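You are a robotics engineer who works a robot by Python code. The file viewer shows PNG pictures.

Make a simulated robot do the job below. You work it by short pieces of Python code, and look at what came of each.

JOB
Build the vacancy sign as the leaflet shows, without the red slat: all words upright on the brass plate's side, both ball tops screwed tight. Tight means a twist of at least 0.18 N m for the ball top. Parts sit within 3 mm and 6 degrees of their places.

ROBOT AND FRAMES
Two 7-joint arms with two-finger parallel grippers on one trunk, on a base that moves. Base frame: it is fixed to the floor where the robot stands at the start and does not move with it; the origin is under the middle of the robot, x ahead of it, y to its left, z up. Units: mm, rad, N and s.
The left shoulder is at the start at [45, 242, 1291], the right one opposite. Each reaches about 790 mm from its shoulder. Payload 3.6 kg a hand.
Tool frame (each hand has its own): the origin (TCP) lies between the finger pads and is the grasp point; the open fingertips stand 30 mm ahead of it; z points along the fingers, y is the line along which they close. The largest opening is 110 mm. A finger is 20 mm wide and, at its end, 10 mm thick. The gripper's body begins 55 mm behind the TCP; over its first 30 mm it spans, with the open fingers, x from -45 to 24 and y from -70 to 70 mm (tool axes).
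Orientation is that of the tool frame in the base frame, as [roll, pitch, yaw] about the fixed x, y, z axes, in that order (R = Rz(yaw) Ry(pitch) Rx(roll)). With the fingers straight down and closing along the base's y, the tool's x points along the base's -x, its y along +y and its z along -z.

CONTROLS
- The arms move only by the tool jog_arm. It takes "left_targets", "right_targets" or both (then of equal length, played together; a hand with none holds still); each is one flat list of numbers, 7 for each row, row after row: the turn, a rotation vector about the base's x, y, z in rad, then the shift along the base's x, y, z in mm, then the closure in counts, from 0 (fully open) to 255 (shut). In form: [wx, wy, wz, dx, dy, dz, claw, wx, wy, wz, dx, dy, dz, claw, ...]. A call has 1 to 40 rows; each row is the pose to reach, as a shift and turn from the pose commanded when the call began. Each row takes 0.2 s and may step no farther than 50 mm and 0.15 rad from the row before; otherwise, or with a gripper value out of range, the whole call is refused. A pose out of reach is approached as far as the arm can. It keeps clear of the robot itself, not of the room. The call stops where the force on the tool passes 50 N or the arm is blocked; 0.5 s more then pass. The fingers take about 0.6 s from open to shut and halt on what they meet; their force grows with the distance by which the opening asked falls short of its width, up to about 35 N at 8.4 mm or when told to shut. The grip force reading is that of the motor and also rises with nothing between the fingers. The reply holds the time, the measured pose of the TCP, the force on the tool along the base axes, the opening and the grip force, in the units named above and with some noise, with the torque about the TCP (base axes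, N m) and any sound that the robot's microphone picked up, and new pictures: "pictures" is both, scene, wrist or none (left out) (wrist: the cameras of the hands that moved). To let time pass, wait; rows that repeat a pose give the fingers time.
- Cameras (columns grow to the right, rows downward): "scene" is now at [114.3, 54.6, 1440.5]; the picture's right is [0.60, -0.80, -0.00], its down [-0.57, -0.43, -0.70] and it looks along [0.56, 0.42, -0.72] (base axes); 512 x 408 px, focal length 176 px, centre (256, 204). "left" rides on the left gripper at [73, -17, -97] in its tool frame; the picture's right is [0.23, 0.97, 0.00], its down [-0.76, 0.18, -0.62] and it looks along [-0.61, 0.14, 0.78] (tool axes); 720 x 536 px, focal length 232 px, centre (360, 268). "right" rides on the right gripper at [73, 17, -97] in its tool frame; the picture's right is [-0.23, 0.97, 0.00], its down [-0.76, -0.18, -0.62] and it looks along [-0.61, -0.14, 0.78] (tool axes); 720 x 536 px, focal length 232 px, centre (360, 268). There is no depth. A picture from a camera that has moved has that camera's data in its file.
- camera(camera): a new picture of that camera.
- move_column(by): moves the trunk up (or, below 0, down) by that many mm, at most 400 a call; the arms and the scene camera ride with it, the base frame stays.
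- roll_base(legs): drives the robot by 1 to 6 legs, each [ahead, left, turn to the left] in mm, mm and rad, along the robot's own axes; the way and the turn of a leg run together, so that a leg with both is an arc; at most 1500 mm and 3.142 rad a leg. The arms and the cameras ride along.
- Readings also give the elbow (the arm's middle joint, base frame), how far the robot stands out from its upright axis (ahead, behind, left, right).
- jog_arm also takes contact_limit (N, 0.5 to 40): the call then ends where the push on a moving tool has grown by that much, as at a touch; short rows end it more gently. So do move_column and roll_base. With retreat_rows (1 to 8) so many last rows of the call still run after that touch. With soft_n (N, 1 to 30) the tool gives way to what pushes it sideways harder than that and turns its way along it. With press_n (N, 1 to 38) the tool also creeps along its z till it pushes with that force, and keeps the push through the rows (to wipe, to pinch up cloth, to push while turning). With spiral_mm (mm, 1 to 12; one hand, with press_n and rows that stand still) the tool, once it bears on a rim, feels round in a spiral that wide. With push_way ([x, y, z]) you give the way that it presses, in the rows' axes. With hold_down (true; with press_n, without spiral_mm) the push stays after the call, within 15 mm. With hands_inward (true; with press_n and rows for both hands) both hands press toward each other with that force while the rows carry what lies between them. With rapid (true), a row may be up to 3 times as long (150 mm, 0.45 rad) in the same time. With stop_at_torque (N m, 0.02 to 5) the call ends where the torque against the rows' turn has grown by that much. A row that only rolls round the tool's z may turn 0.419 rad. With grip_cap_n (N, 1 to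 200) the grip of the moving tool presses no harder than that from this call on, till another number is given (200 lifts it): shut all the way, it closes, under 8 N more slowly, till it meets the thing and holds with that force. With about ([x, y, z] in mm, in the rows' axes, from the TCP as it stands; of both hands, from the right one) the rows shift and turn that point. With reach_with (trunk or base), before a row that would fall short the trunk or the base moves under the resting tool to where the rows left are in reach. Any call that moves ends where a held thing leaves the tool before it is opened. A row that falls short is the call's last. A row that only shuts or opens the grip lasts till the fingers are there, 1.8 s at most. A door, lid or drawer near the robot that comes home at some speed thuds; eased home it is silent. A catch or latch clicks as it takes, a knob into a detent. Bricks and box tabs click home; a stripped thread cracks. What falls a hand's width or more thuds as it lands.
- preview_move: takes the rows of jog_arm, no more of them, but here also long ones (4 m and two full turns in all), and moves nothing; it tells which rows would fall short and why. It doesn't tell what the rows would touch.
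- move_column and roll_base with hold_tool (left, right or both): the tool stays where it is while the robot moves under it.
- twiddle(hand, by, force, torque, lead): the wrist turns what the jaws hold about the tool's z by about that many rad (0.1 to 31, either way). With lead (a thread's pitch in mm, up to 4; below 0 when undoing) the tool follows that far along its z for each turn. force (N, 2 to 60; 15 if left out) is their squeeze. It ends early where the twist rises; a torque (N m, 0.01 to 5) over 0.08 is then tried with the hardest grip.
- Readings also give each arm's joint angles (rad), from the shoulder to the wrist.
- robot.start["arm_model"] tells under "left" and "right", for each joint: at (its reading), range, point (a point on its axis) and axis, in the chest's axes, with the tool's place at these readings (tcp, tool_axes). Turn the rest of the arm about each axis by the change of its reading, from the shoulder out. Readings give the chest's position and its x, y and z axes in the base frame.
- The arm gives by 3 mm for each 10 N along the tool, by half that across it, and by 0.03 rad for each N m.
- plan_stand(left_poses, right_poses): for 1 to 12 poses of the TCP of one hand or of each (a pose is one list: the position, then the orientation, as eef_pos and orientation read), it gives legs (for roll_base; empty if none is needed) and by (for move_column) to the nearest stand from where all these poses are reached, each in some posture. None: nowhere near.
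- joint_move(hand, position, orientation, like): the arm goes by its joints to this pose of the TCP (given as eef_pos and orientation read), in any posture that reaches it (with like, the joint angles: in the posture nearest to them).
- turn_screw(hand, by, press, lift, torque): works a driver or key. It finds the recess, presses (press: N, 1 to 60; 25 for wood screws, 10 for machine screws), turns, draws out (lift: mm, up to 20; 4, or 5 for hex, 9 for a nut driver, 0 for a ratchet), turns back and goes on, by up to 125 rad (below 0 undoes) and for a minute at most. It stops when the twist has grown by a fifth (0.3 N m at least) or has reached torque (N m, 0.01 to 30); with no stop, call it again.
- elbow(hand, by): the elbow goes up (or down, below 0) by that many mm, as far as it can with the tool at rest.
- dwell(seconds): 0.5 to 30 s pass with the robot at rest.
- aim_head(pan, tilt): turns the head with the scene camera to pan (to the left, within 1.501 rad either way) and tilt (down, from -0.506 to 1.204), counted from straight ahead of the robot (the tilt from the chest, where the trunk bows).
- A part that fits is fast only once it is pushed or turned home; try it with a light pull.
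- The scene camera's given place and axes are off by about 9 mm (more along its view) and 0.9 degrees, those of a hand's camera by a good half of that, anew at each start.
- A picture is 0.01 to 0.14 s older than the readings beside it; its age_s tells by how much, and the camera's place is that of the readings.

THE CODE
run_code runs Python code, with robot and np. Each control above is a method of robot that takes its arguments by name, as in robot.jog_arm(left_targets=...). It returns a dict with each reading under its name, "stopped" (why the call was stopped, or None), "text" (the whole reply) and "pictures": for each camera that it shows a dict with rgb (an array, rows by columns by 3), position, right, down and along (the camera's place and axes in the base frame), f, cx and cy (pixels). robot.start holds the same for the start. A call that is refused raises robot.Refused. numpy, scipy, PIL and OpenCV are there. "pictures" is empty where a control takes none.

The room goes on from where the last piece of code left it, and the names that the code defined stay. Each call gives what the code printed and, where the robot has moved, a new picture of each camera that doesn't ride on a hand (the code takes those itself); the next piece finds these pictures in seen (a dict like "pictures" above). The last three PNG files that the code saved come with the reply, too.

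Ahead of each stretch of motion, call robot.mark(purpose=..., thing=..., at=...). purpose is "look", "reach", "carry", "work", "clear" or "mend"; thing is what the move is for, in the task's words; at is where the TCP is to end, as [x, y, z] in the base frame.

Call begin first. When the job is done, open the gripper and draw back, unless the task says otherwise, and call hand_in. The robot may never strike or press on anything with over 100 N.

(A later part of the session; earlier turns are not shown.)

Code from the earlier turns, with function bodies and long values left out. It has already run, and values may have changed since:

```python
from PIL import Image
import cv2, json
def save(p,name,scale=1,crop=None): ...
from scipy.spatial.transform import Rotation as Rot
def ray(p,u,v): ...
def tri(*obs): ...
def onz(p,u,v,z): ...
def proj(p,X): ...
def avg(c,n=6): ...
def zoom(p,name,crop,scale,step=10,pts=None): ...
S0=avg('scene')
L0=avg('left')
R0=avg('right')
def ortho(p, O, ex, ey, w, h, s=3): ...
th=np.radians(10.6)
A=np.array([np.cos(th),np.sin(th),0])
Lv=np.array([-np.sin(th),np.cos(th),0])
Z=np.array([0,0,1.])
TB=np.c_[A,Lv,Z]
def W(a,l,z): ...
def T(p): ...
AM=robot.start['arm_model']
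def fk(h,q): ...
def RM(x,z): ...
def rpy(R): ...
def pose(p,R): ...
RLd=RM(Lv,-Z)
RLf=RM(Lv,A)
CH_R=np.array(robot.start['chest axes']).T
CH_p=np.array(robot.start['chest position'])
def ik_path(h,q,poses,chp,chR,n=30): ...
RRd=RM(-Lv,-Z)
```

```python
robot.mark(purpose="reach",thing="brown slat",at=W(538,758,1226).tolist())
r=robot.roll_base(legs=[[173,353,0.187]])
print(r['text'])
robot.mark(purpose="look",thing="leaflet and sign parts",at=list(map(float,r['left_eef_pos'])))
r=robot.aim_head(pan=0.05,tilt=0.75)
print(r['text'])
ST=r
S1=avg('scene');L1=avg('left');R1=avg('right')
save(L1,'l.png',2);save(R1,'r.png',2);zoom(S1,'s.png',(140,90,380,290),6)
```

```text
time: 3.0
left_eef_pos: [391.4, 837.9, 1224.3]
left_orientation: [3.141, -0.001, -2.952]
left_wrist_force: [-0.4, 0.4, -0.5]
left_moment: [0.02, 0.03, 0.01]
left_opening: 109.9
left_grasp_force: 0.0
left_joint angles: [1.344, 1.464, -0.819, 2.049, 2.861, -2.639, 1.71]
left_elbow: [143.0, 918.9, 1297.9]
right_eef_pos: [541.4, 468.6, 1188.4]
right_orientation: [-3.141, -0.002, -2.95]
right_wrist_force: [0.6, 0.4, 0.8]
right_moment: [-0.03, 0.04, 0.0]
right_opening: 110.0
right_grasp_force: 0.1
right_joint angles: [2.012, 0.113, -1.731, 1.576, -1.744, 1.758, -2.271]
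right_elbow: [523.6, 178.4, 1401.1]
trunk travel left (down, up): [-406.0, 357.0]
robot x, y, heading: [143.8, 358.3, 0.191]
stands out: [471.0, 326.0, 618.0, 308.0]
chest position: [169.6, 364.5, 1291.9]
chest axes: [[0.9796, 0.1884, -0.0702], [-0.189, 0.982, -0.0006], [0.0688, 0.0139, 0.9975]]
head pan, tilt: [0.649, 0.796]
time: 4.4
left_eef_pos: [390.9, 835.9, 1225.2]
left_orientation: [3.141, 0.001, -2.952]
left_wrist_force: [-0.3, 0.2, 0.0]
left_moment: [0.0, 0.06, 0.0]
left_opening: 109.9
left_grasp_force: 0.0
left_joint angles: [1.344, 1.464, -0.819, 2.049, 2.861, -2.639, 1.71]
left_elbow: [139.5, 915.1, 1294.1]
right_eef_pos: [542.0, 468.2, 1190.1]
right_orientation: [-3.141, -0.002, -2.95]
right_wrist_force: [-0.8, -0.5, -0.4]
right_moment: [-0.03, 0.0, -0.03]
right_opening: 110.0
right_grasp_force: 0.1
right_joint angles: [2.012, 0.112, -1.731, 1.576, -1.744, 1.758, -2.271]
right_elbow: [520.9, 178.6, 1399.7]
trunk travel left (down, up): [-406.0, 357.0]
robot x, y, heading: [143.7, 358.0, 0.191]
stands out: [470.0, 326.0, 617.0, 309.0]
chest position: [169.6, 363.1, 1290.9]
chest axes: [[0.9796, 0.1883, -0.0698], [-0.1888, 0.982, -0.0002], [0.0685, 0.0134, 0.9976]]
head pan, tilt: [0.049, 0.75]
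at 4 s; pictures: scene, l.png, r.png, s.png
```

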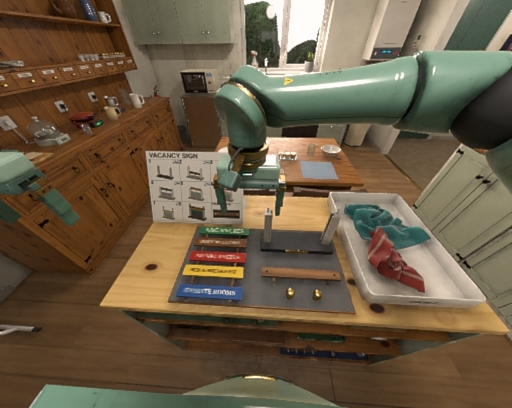

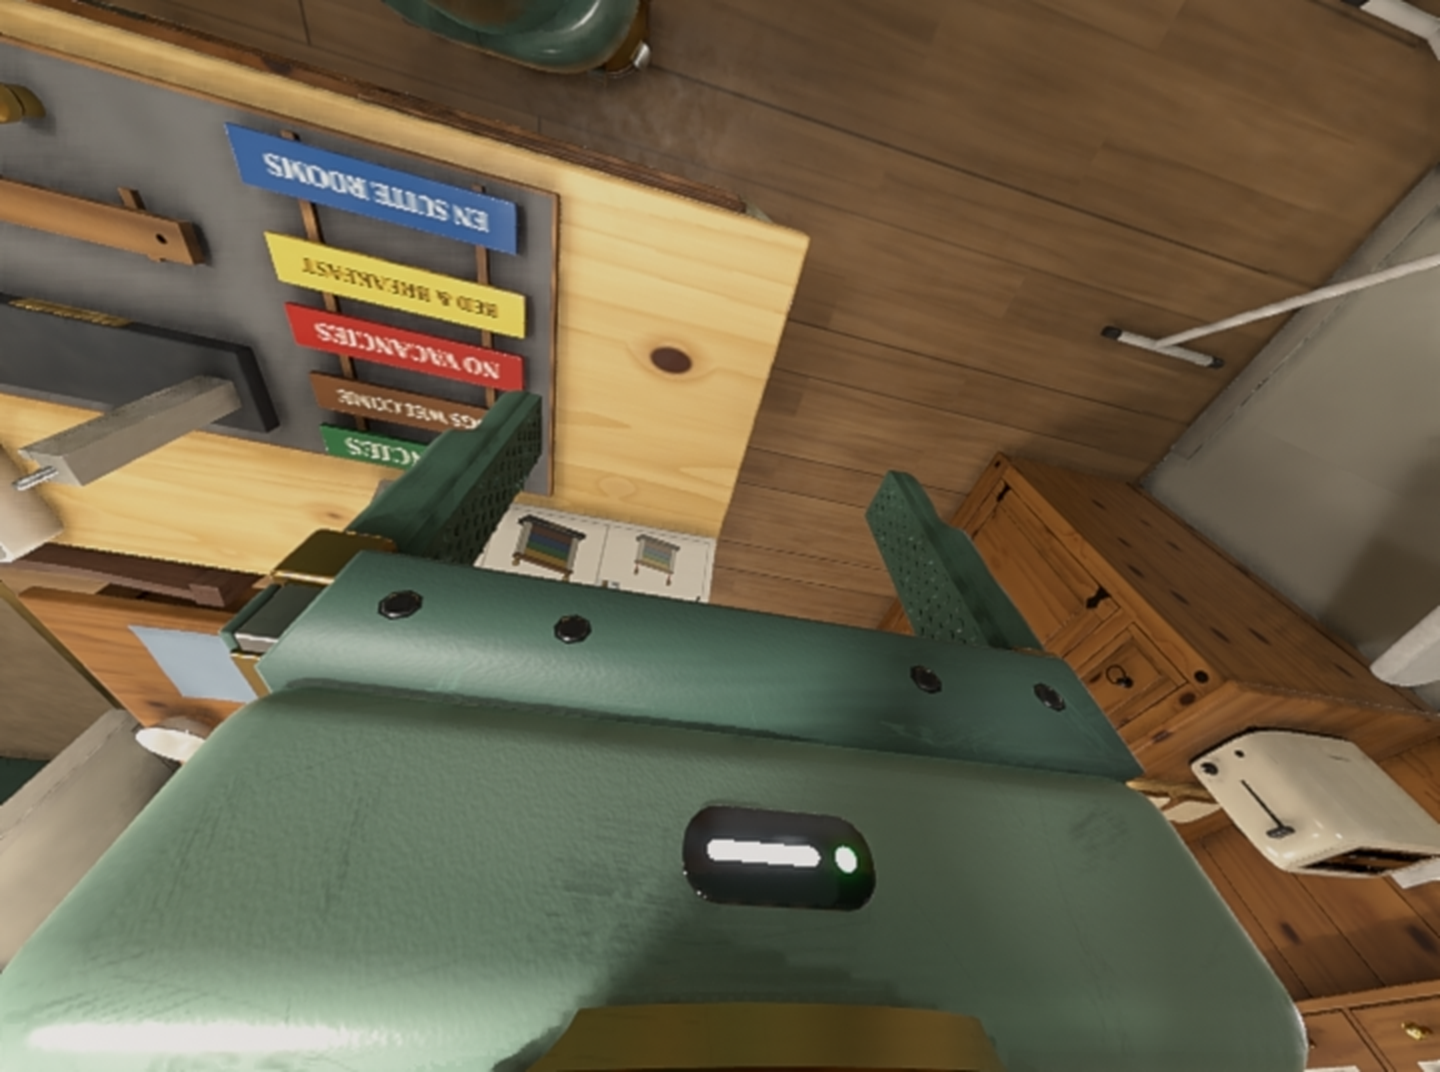

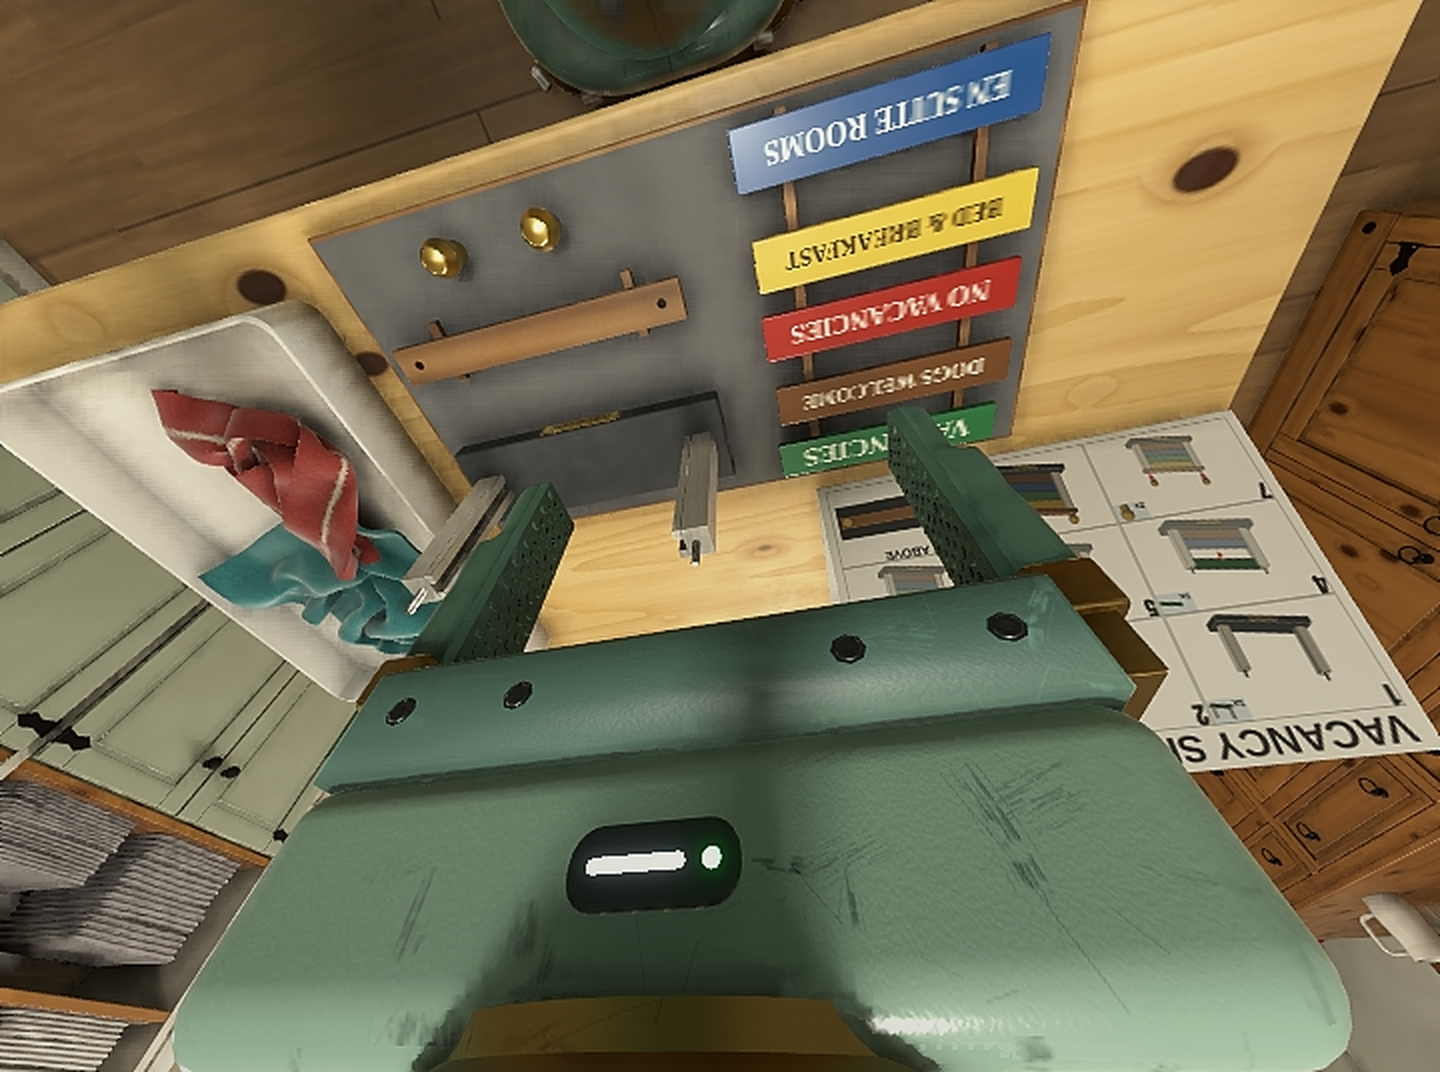

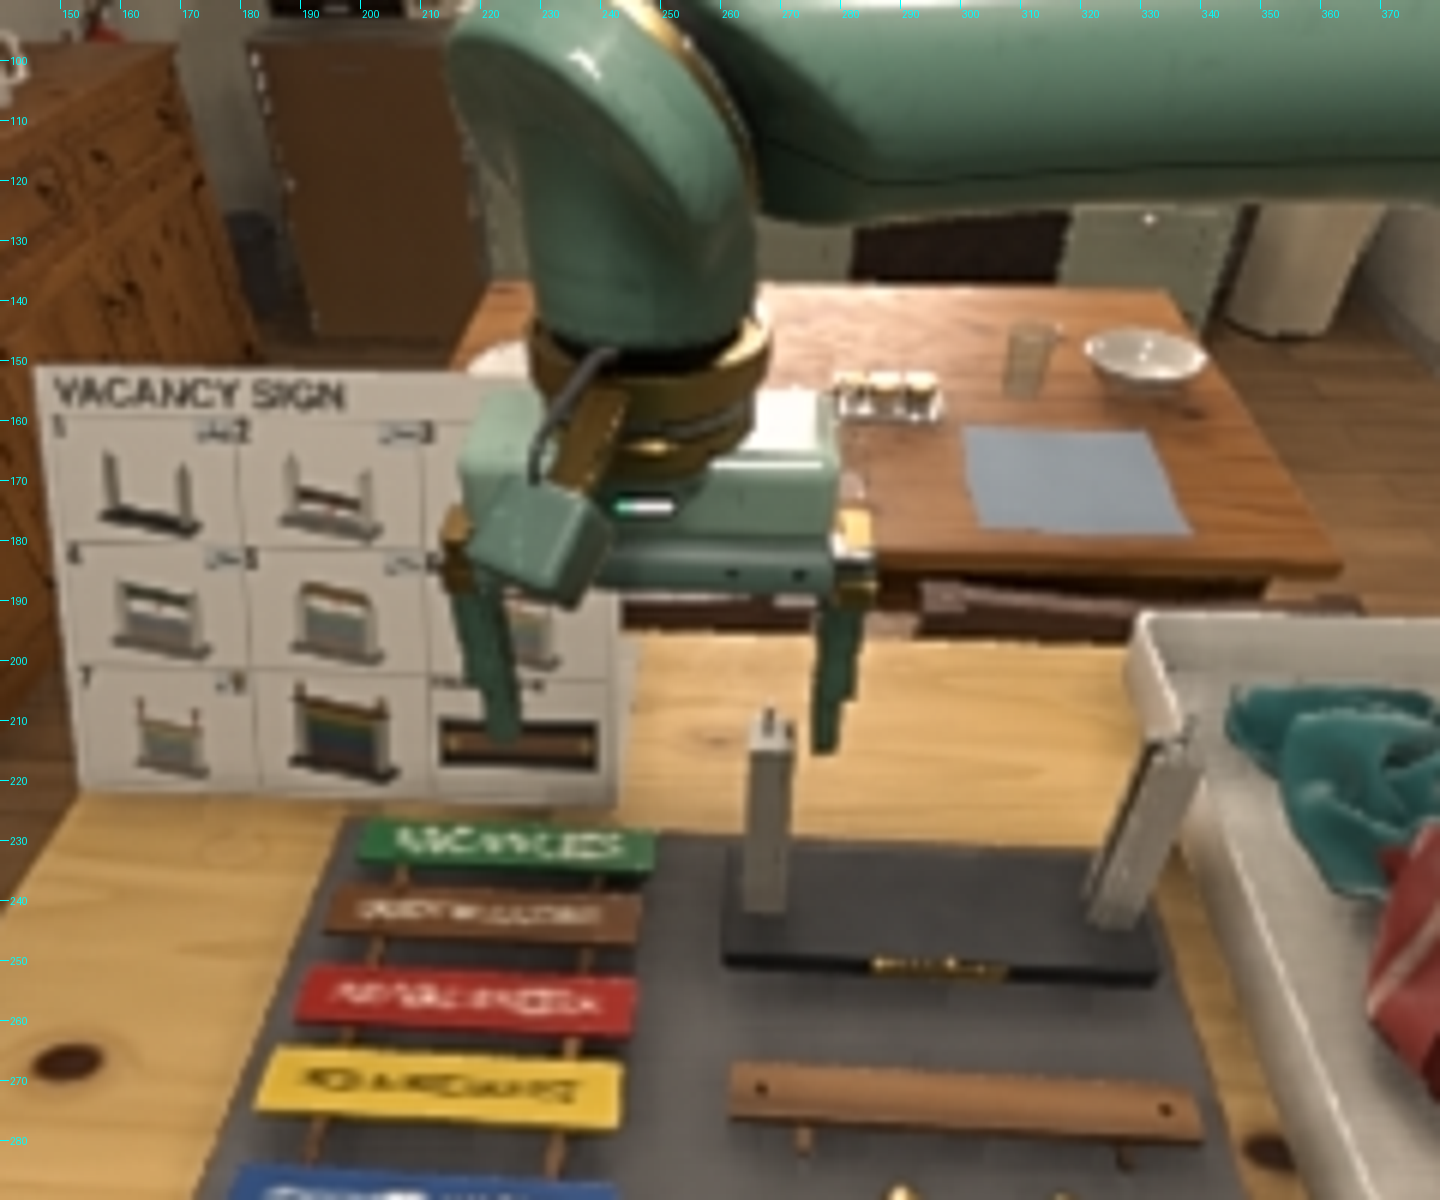

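```python
def crop(p,box,s,rot=True,gain=1):
    im=Image.fromarray(np.clip(np.asarray(p['rgb'],float)*gain,0,255).astype(np.uint8)).crop(box)
    im=im.resize((int(im.width*s),int(im.height*s)),Image.BICUBIC)
    return im.rotate(180) if rot else im
crop(L1,(235,245,365,305),11,gain=1.4).save('l.png')
crop(R1,(490,200,720,390),6,gain=1.2).save('r.png')
zoom(R1,'s.png',(190,190,380,320),8)
rs=[robot.camera(camera='right') for i in range(10)]
print(rs[0].keys());print(np.std([q['pictures']['right']['position'] for q in rs],0),np.std([q['pictures']['right']['along'] for q in rs],0)); print(rs[0]['text'])
```

```text
dict_keys(['stopped', 'text', 'taken', 'pictures'])
[0. 0. 0.] [0. 0. 0.]
taken
at 4 s; pictures: l.png, r.png, s.png
```

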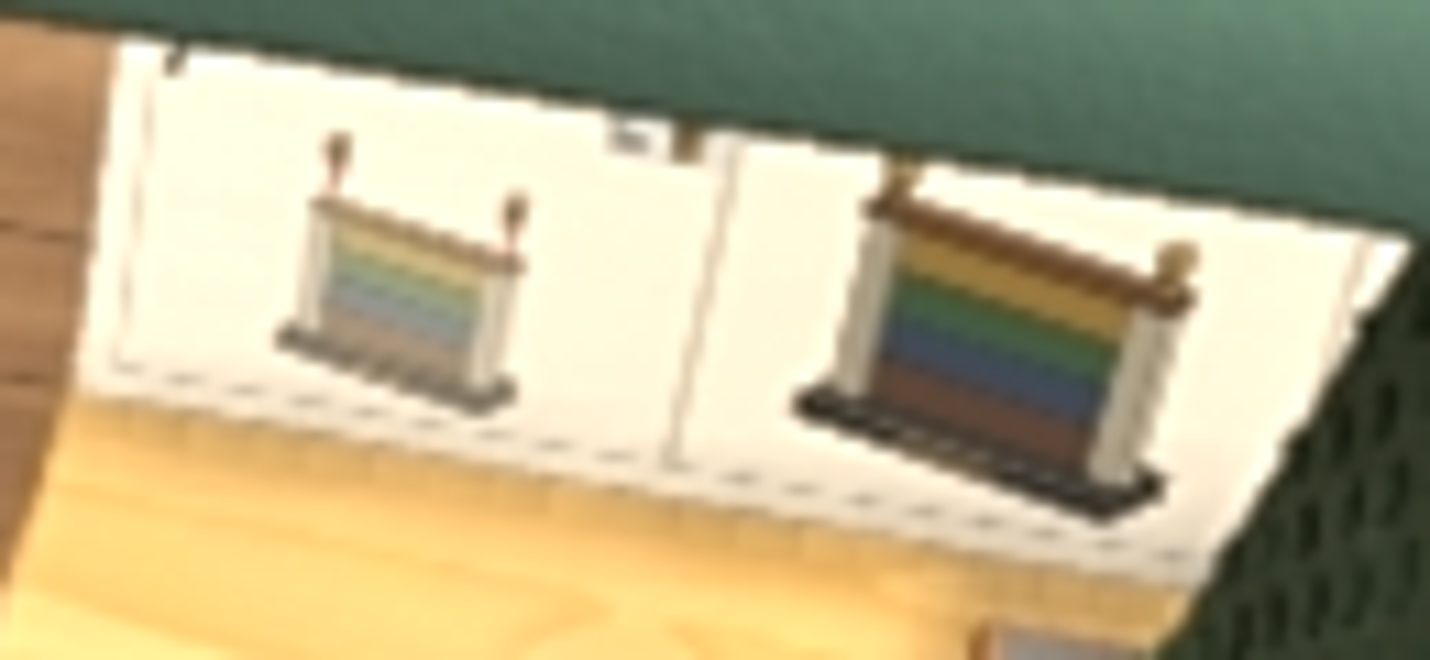

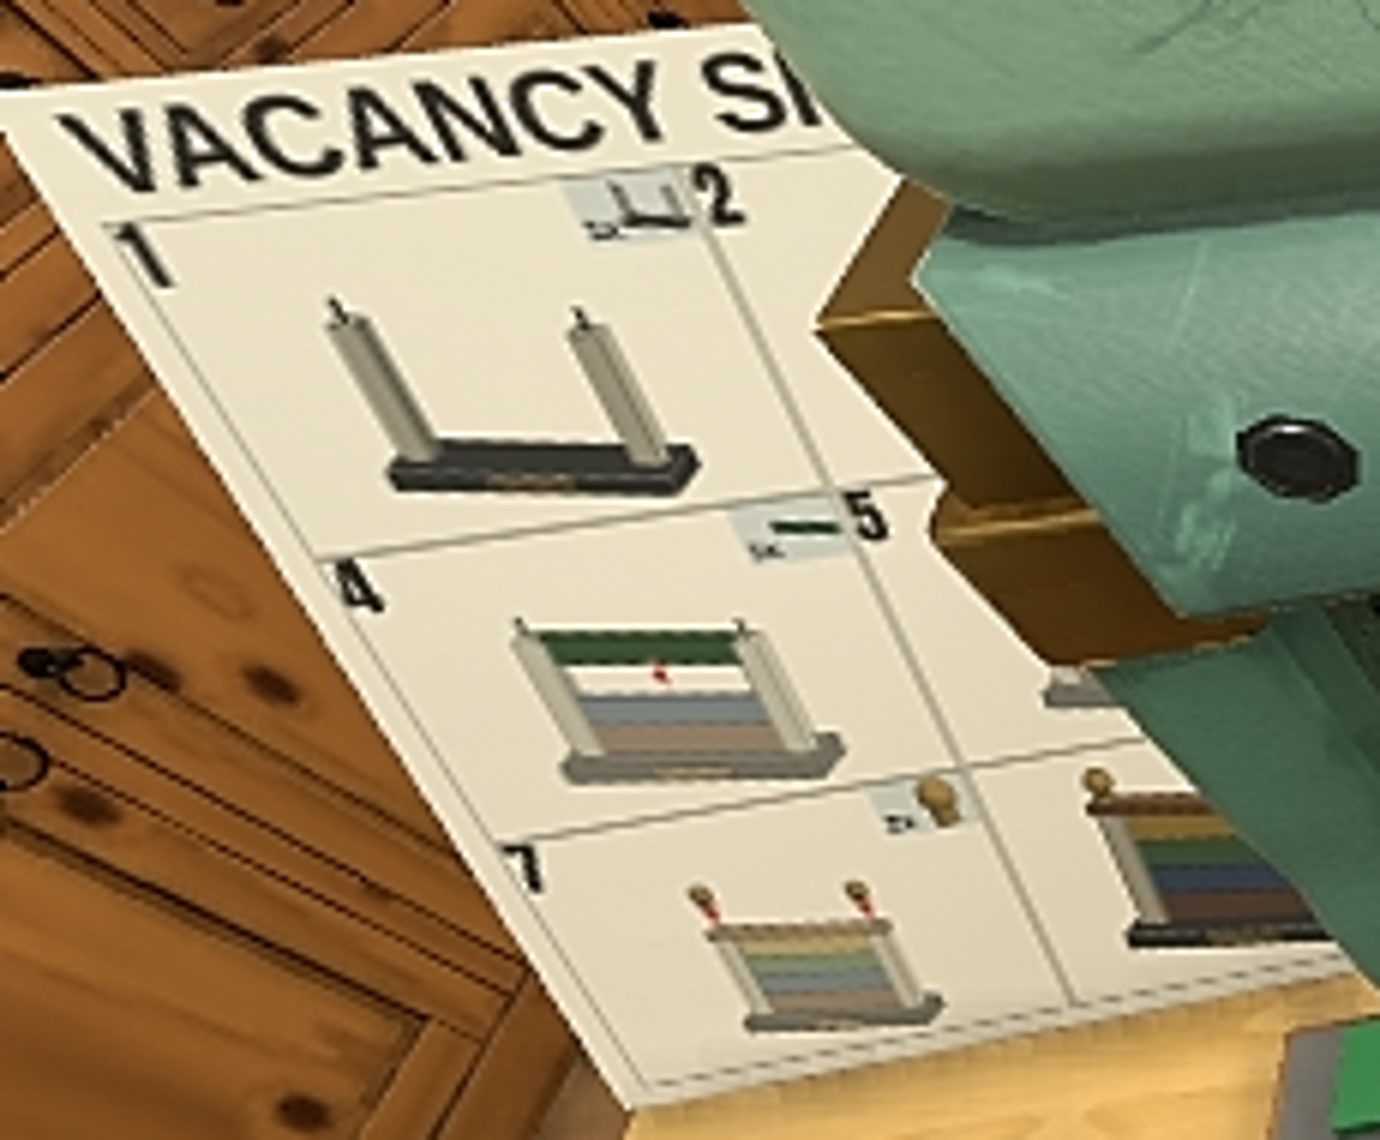

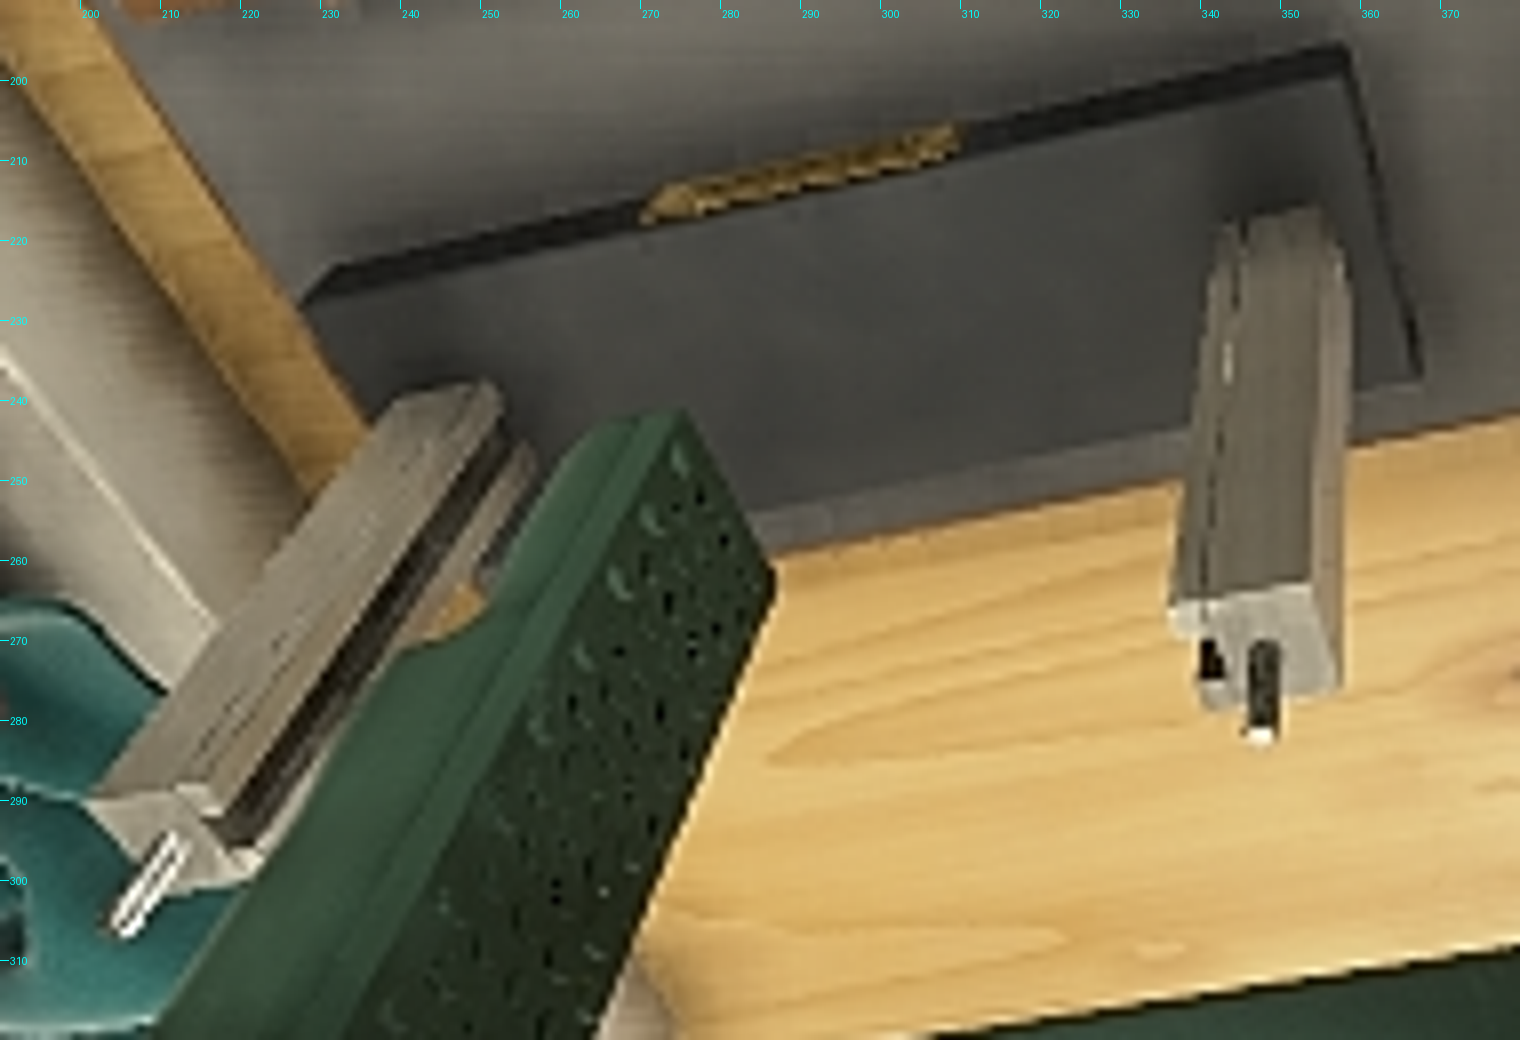

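```python
def camR(p): 
    M=np.c_[p['right'],p['down'],p['along']];u,s,vt=np.linalg.svd(M);return u@vt
PAIRS={'left':[(robot.start,L0),(ST,L1)],'right':[(robot.start,R0),(ST,R1)]}
MNT={}
def fit_mount():
    ts=[];Rs=[];F=np.diag([1,-1,1]);G=np.diag([-1,1,1])
    for h in PAIRS:
        for r,p in PAIRS[h]:
            R=Rot.from_euler('xyz',r[h+'_orientation']).as_matrix()
            t=R.T@(p['position']-np.array(r[h+'_eef_pos']));M=R.T@camR(p)
            if h=='left': t=F@t;M=F@M@G
            ts.append(t);Rs.append(M)
    t=np.mean(ts,0);M=Rot.from_matrix(np.array(Rs)).mean().as_matrix()
    return t,M,np.std(ts,0)
t,M,sd=fit_mount();print(t,M,sd)
t=np.array([73.,17,-97])
MNT['right']=(t,M);MNT['left']=(np.diag([1,-1,1])@t,np.diag([1,-1,1])@M@np.diag([-1,1,1]))
def tool_of(p,h):
    t,M=MNT[h];R=camR(p)@M.T;return np.array(p['position'])-R@t,R
def tool(h): return tool_of(robot.camera(camera=h)['pictures'][h],h)
def cnt(mm): return float(np.clip(255*(1-mm/110),0,255))
CL={'left':0.,'right':0.}
def path_rows(h,wps,n,claw=None,cs=(0,1),start=None):
    # wps: list of (P,R); smooth corner-cut path through waypoints, eased
    p0,R0_=start or tool(h)
    X=[np.zeros(6)]
    for P,R in wps:
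        rv=np.zeros(3) if R is None else Rot.from_matrix(R@R0_.T).as_rotvec()
        X.append(np.r_[rv,np.array(P)-p0])
    X=np.array(X);wt=np.r_[[333]*3,[1]*3]
    d=np.array([max(np.linalg.norm(v[:3])*333,np.linalg.norm(v[3:]),1e-6) for v in np.diff(X,axis=0)]);s=np.r_[0,np.cumsum(d)]
    g=np.linspace(0,s[-1],400);Y=np.array([np.interp(g,s,X[:,k]) for k in range(6)]).T
    if len(wps)>1:
        from scipy.ndimage import gaussian_filter1d as gf
        sig=min(15,d.min()/3)/s[-1]*400;Yp=np.r_[2*Y[0]-Y[:0:-1],Y,2*Y[-1]-Y[-2::-1]];Y=gf(Yp,max(sig,.1),axis=0)[399:799]
    u=np.arange(1,n+1)/n;e=0.35*u+0.65*(0.5-0.5*np.cos(np.pi*u))
    rows=np.array([np.interp(e*s[-1],g,Y[:,k]) for k in range(6)]).T
    c1=CL[h] if claw is None else claw
    c=CL[h]+(c1-CL[h])*np.clip((u-cs[0])/max(cs[1]-cs[0],1e-6),0,1)
    return np.c_[rows,c]
def show(r,hs=('left','right')):
    print('t',r['time'],'stopped',r['stopped'])
    for h in hs:
        pic=robot.camera(camera=h)['pictures'][h];PAIRS[h].append((r,{k:v for k,v in pic.items() if k!='rgb'}))
        p,R=tool_of(pic,h)
        print(' ',h,T(p).round(1),'F',T(r[h+'_wrist_force']).round(1),'M',T(r[h+'_moment']).round(2),'open',r[h+'_opening'],'grip',r[h+'_grasp_force'],'q',np.round(r[h+'_joint angles'],2),'elb',T(r[h+'_elbow']).round())
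    known=set(robot.start.keys())
    for ln in r['text'].split('\n'):
        if ln.split(':')[0] not in known: print('  *',ln)
def jog(left=None,right=None,prev=False,**kw):
    a={}
    if left is not None:a['left_targets']=[float(v) for v in np.ravel(left)]
    if right is not None:a['right_targets']=[float(v) for v in np.ravel(right)]
    if prev:
        r=robot.preview_move(**a);print(r['text']);return r
    r=robot.jog_arm(**a,**kw)
    if left is not None:CL['left']=float(np.ravel(left)[-1])
    if right is not None:CL['right']=float(np.ravel(right)[-1])
    global LAST;LAST=r
    show(r);return r
rl=path_rows('left',[(W(720,530,1020),RLd)],16,cnt(50))
rr=path_rows('right',[(W(737,202,1175),RLd)],16,cnt(50))
jog(rl,rr,prev=True)
```

```text
[ 73.152  16.15  -97.142] [[-0.228 -0.762 -0.607]
 [ 0.974 -0.178 -0.142]
 [ 0.    -0.623  0.782]] [1.238 1.215 1.012]
every row is in reach
at 4 s; pictures: scene
```

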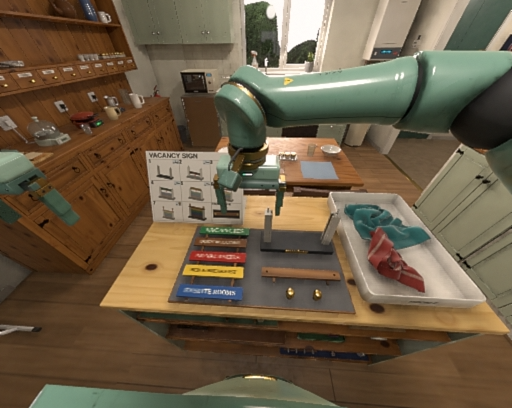

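```python
robot.mark(purpose="reach",thing="brown slat",at=W(720,530,1020).tolist())
r=jog(rl,rr)
L2=avg('left');R2=avg('right')
save(L2,'l.png',2);save(R2,'r.png',2)
```

```text
t 8.7 stopped None
  left [ 719.5  528.5 1019.9] F [-0.9 -0.1  0.6] M [ 0.01 -0.01 -0.01] open 50.0 grip 0.1 q [ 1.01  0.48 -0.83  1.52  1.89 -2.42  0.08] elb [ 492.  695. 1138.]
  right [ 738.2  201.6 1173.3] F [-0.9 -0.   0.7] M [ 0.01 -0.01 -0.05] open 50.0 grip 0.0 q [ 1.95  0.4  -1.83  1.36 -1.84  1.82 -1.23] elb [ 543.   -8. 1377.]
  * left joints allow a turn about the tool's z of: [3.142, -3.142]
  * right joints allow a turn about the tool's z of: [4.538, -1.745]
at 9 s; pictures: scene, l.png, r.png
```

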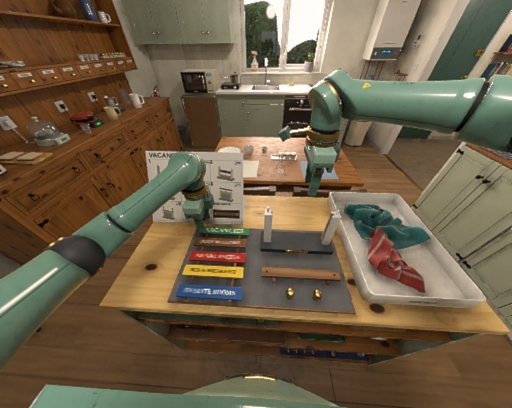

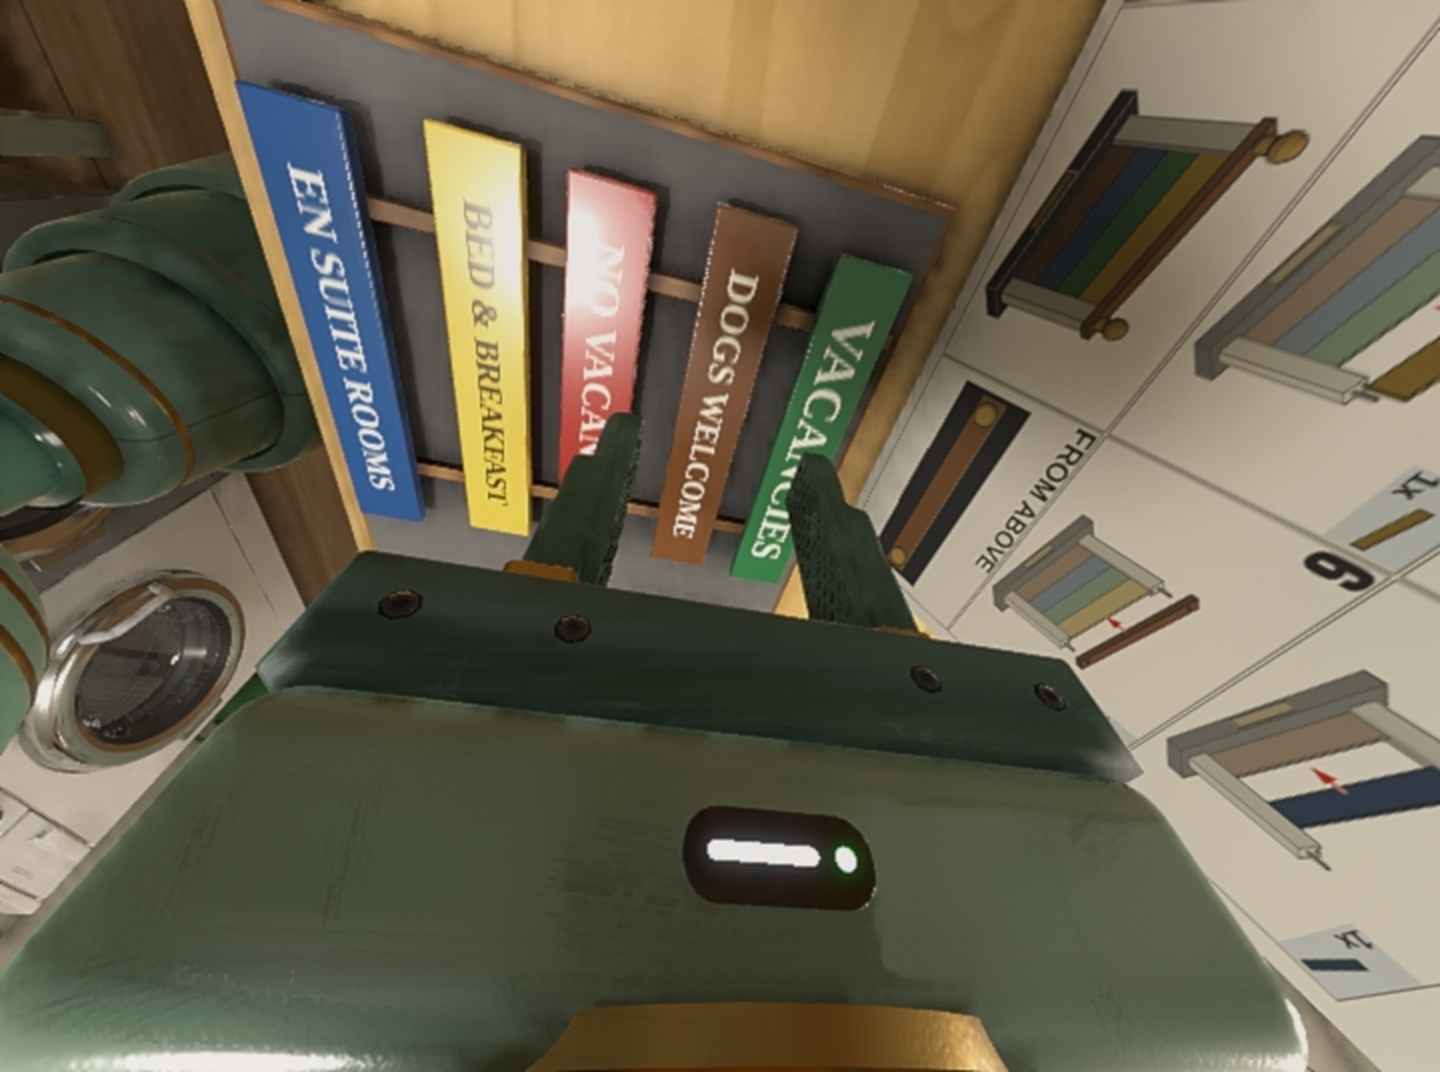

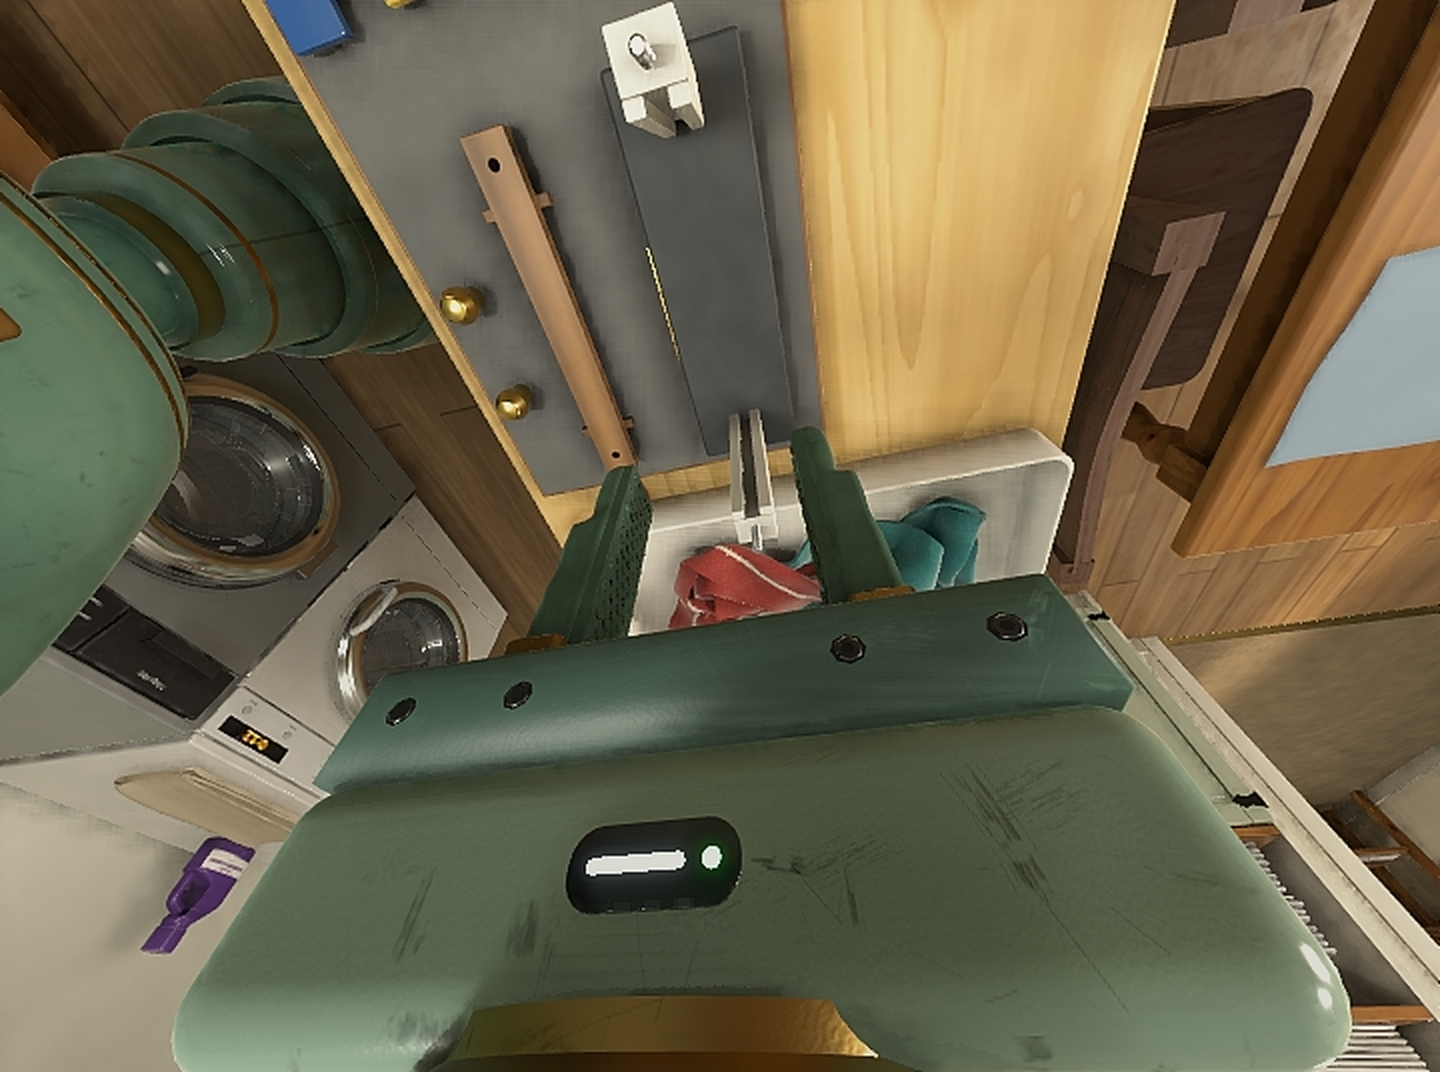

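```python
from scipy.optimize import least_squares
VIEWS={'L0':(L0,'left'),'L1':(L1,'left'),'L2':(L2,'left'),'R0':(R0,'right'),'R1':(R1,'right'),'R2':(R2,'right')}
OB=[]
def add(v,s,**k):
    for n,uv in k.items(): OB.append((v,n,np.array(uv)/s))
add('L0',1,bNR=(371.8,206.7),bFR=(370.5,222.7),yNR=(371.2,235),yFR=(369.8,248.8),rNR=(369,255),rFR=(367.5,267.5),wNR=(368,275),wFR=(367,285.7),gNR=(364.7,291.5),hL=(336.2,244),bNL=(468,211),bFL=(463,226.3),gNL=(438.5,293.7),k1=(506,246.3),k2=(176.8,196.5),baseNL=(346.5,273.7))
add('R0',1,bNR=(675.5,91.5),bFR=(668,118.7),yNR=(663.5,139.5),yFR=(657,161.5),rNR=(650.5,172),rFR=(645,191.5),wNR=(641.5,202.5),wFR=(637.5,219.5),gNR=(630.5,228.5),gFR=(627,243),hL=(604,175.2),k2=(398.8,201),sL=(688.8,297.3),baseNL=(611.7,213.5))
add('L1',2,bNR=(227,124),bFR=(243,183),bNL=(516,204),bFL=(516,254),yNR=(265,233),yFR=(281,282),yNL=(524,295),yFL=(523,338),rNR=(286,303),rFR=(296,345),rNL=(521,357),rFL=(521,391),wNR=(311,373),wFR=(320,408),gNR=(323,424),gFR=(332,456),hL=(161,239.5),k1=(671,360),sL=(16,484))
add('R1',2,bNR=(728,131),bFR=(739,194),bNL=(1050,33),bFL=(1041,109),yNR=(752,242),yFR=(761,294),yNL=(1038,168),yFL=(1030,226),rNR=(763,318),rFR=(770,362),rNL=(1020,257),rFL=(1014,306),wNR=(777,388),wFR=(783,427),wNL=(1009,339),wFL=(1005,378),gNR=(781,446),gFR=(785,478),gNL=(996,404),gFL=(993,438),hL=(662,303),hR=(419.5,365.5),k1=(1205,170),k2=(262,287),sL=(695,563.6),sR=(411,612),baseNL=(716.5,399))
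add('L2',2,bNL=(237,81),bFL=(340,108),bNR=(361,513),bFR=(420,521),yNL=(425,120),yFL=(521,144),yNR=(472,526),yFR=(529,535),rNL=(569,171),rFL=(656,194),wNL=(720,204),wFL=(797,225),wNR=(652,555),wFR=(701,563),gNL=(842,255),gFL=(912,275),gNR=(732,576),gFR=(779,582))
add('R2',2,hL=(494,164),hR=(615.5,455),sL=(638,44),sR=(759,548))
CAL={'left':np.zeros(6),'right':np.zeros(6)}
def corr(p,h,c=None):
    c=CAL[h] if c is None else c
    P,R=tool_of(p,h);t,M=MNT[h]
    Mc=R@Rot.from_rotvec(c[3:]).as_matrix()@M
    q=dict(p);q['position']=P+R@(t+c[:3]);q['right'],q['down'],q['along']=Mc.T;return q
names=sorted({o[1] for o in OB})
X0=np.array([tri(*[(VIEWS[v][0],*uv) for v,n,uv in OB if n==nm])[0] for nm in names])
def res(x):
    c={'left':x[:6],'right':x[6:12]};X=x[12:].reshape(-1,3)
    cam={v:corr(p,h,c[h]) for v,(p,h) in VIEWS.items()}
    e=[(proj(cam[v],X[names.index(n)])-uv)/0.4 for v,n,uv in OB]
    return np.r_[np.ravel(e),x[:12]/np.tile([3,3,3,.006,.006,.006],2)]
s=least_squares(res,np.r_[np.zeros(12),X0.ravel()],loss='soft_l1',x_scale='jac')
print(s.x[:12].reshape(2,6),np.std(s.fun)*.4,np.std(res(np.r_[np.zeros(12),X0.ravel()]))*.4)
print(np.sqrt(np.diag(np.linalg.inv(s.jac.T@s.jac)))[:12])
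CAL={'left':s.x[:6],'right':s.x[6:12]}
PT={n:T(x) for n,x in zip(names,s.x[12:].reshape(-1,3))}
for n in names: print(n,PT[n].round(1))
zoom(R2,'r.png',(280,0,390,80),14,5)
zoom(R2,'s.png',(270,190,450,310),8)
zoom(L2,'l.png',(270,190,450,310),8)
```

```text
[[-1.65   0.494 -0.371 -0.005  0.007  0.003]
 [ 4.5    1.242  0.278 -0.001  0.     0.006]] 0.3461969194969279 1.3773877185916226
[0.772 0.849 2.17  0.002 0.002 0.001 0.831 0.568 2.175 0.001 0.002 0.001]
bFL [559.5 586.7 879.2]
bFR [558.1 387.4 880. ]
bNL [524.5 586.2 878.7]
bNR [523.5 387.3 878.9]
baseNL [697.7 337.8 885.9]
gFL [795.9 584.6 883. ]
gFR [796.8 387.2 878.4]
gNL [763.2 584.6 879.4]
gNR [761.8 386.9 877.2]
hL [612.5 313.3 884. ]
hR [611.7  94.4 881.7]
k1 [623.6 724.3 852.2]
k2 [529.6 -15.4 851.1]
rFL [679.8 587.6 879.5]
rFR [678.6 388.8 879.9]
rNL [644.5 587.2 878.7]
rNR [643.1 389.6 877.7]
sL [ 738.   314.5 1056.1]
sR [ 737.6   97.5 1054.7]
wFL [740.6 590.5 877.3]
wFR [739.7 391.9 879. ]
wNL [706.6 590.1 875.3]
wNR [704.9 391.8 877.1]
yFL [625.7 591.3 878.8]
yFR [625.1 391.9 879.4]
yNL [590.3 590.5 878.8]
yNR [589.5 391.2 879.1]
at 9 s; pictures: r.png, s.png, l.png
```

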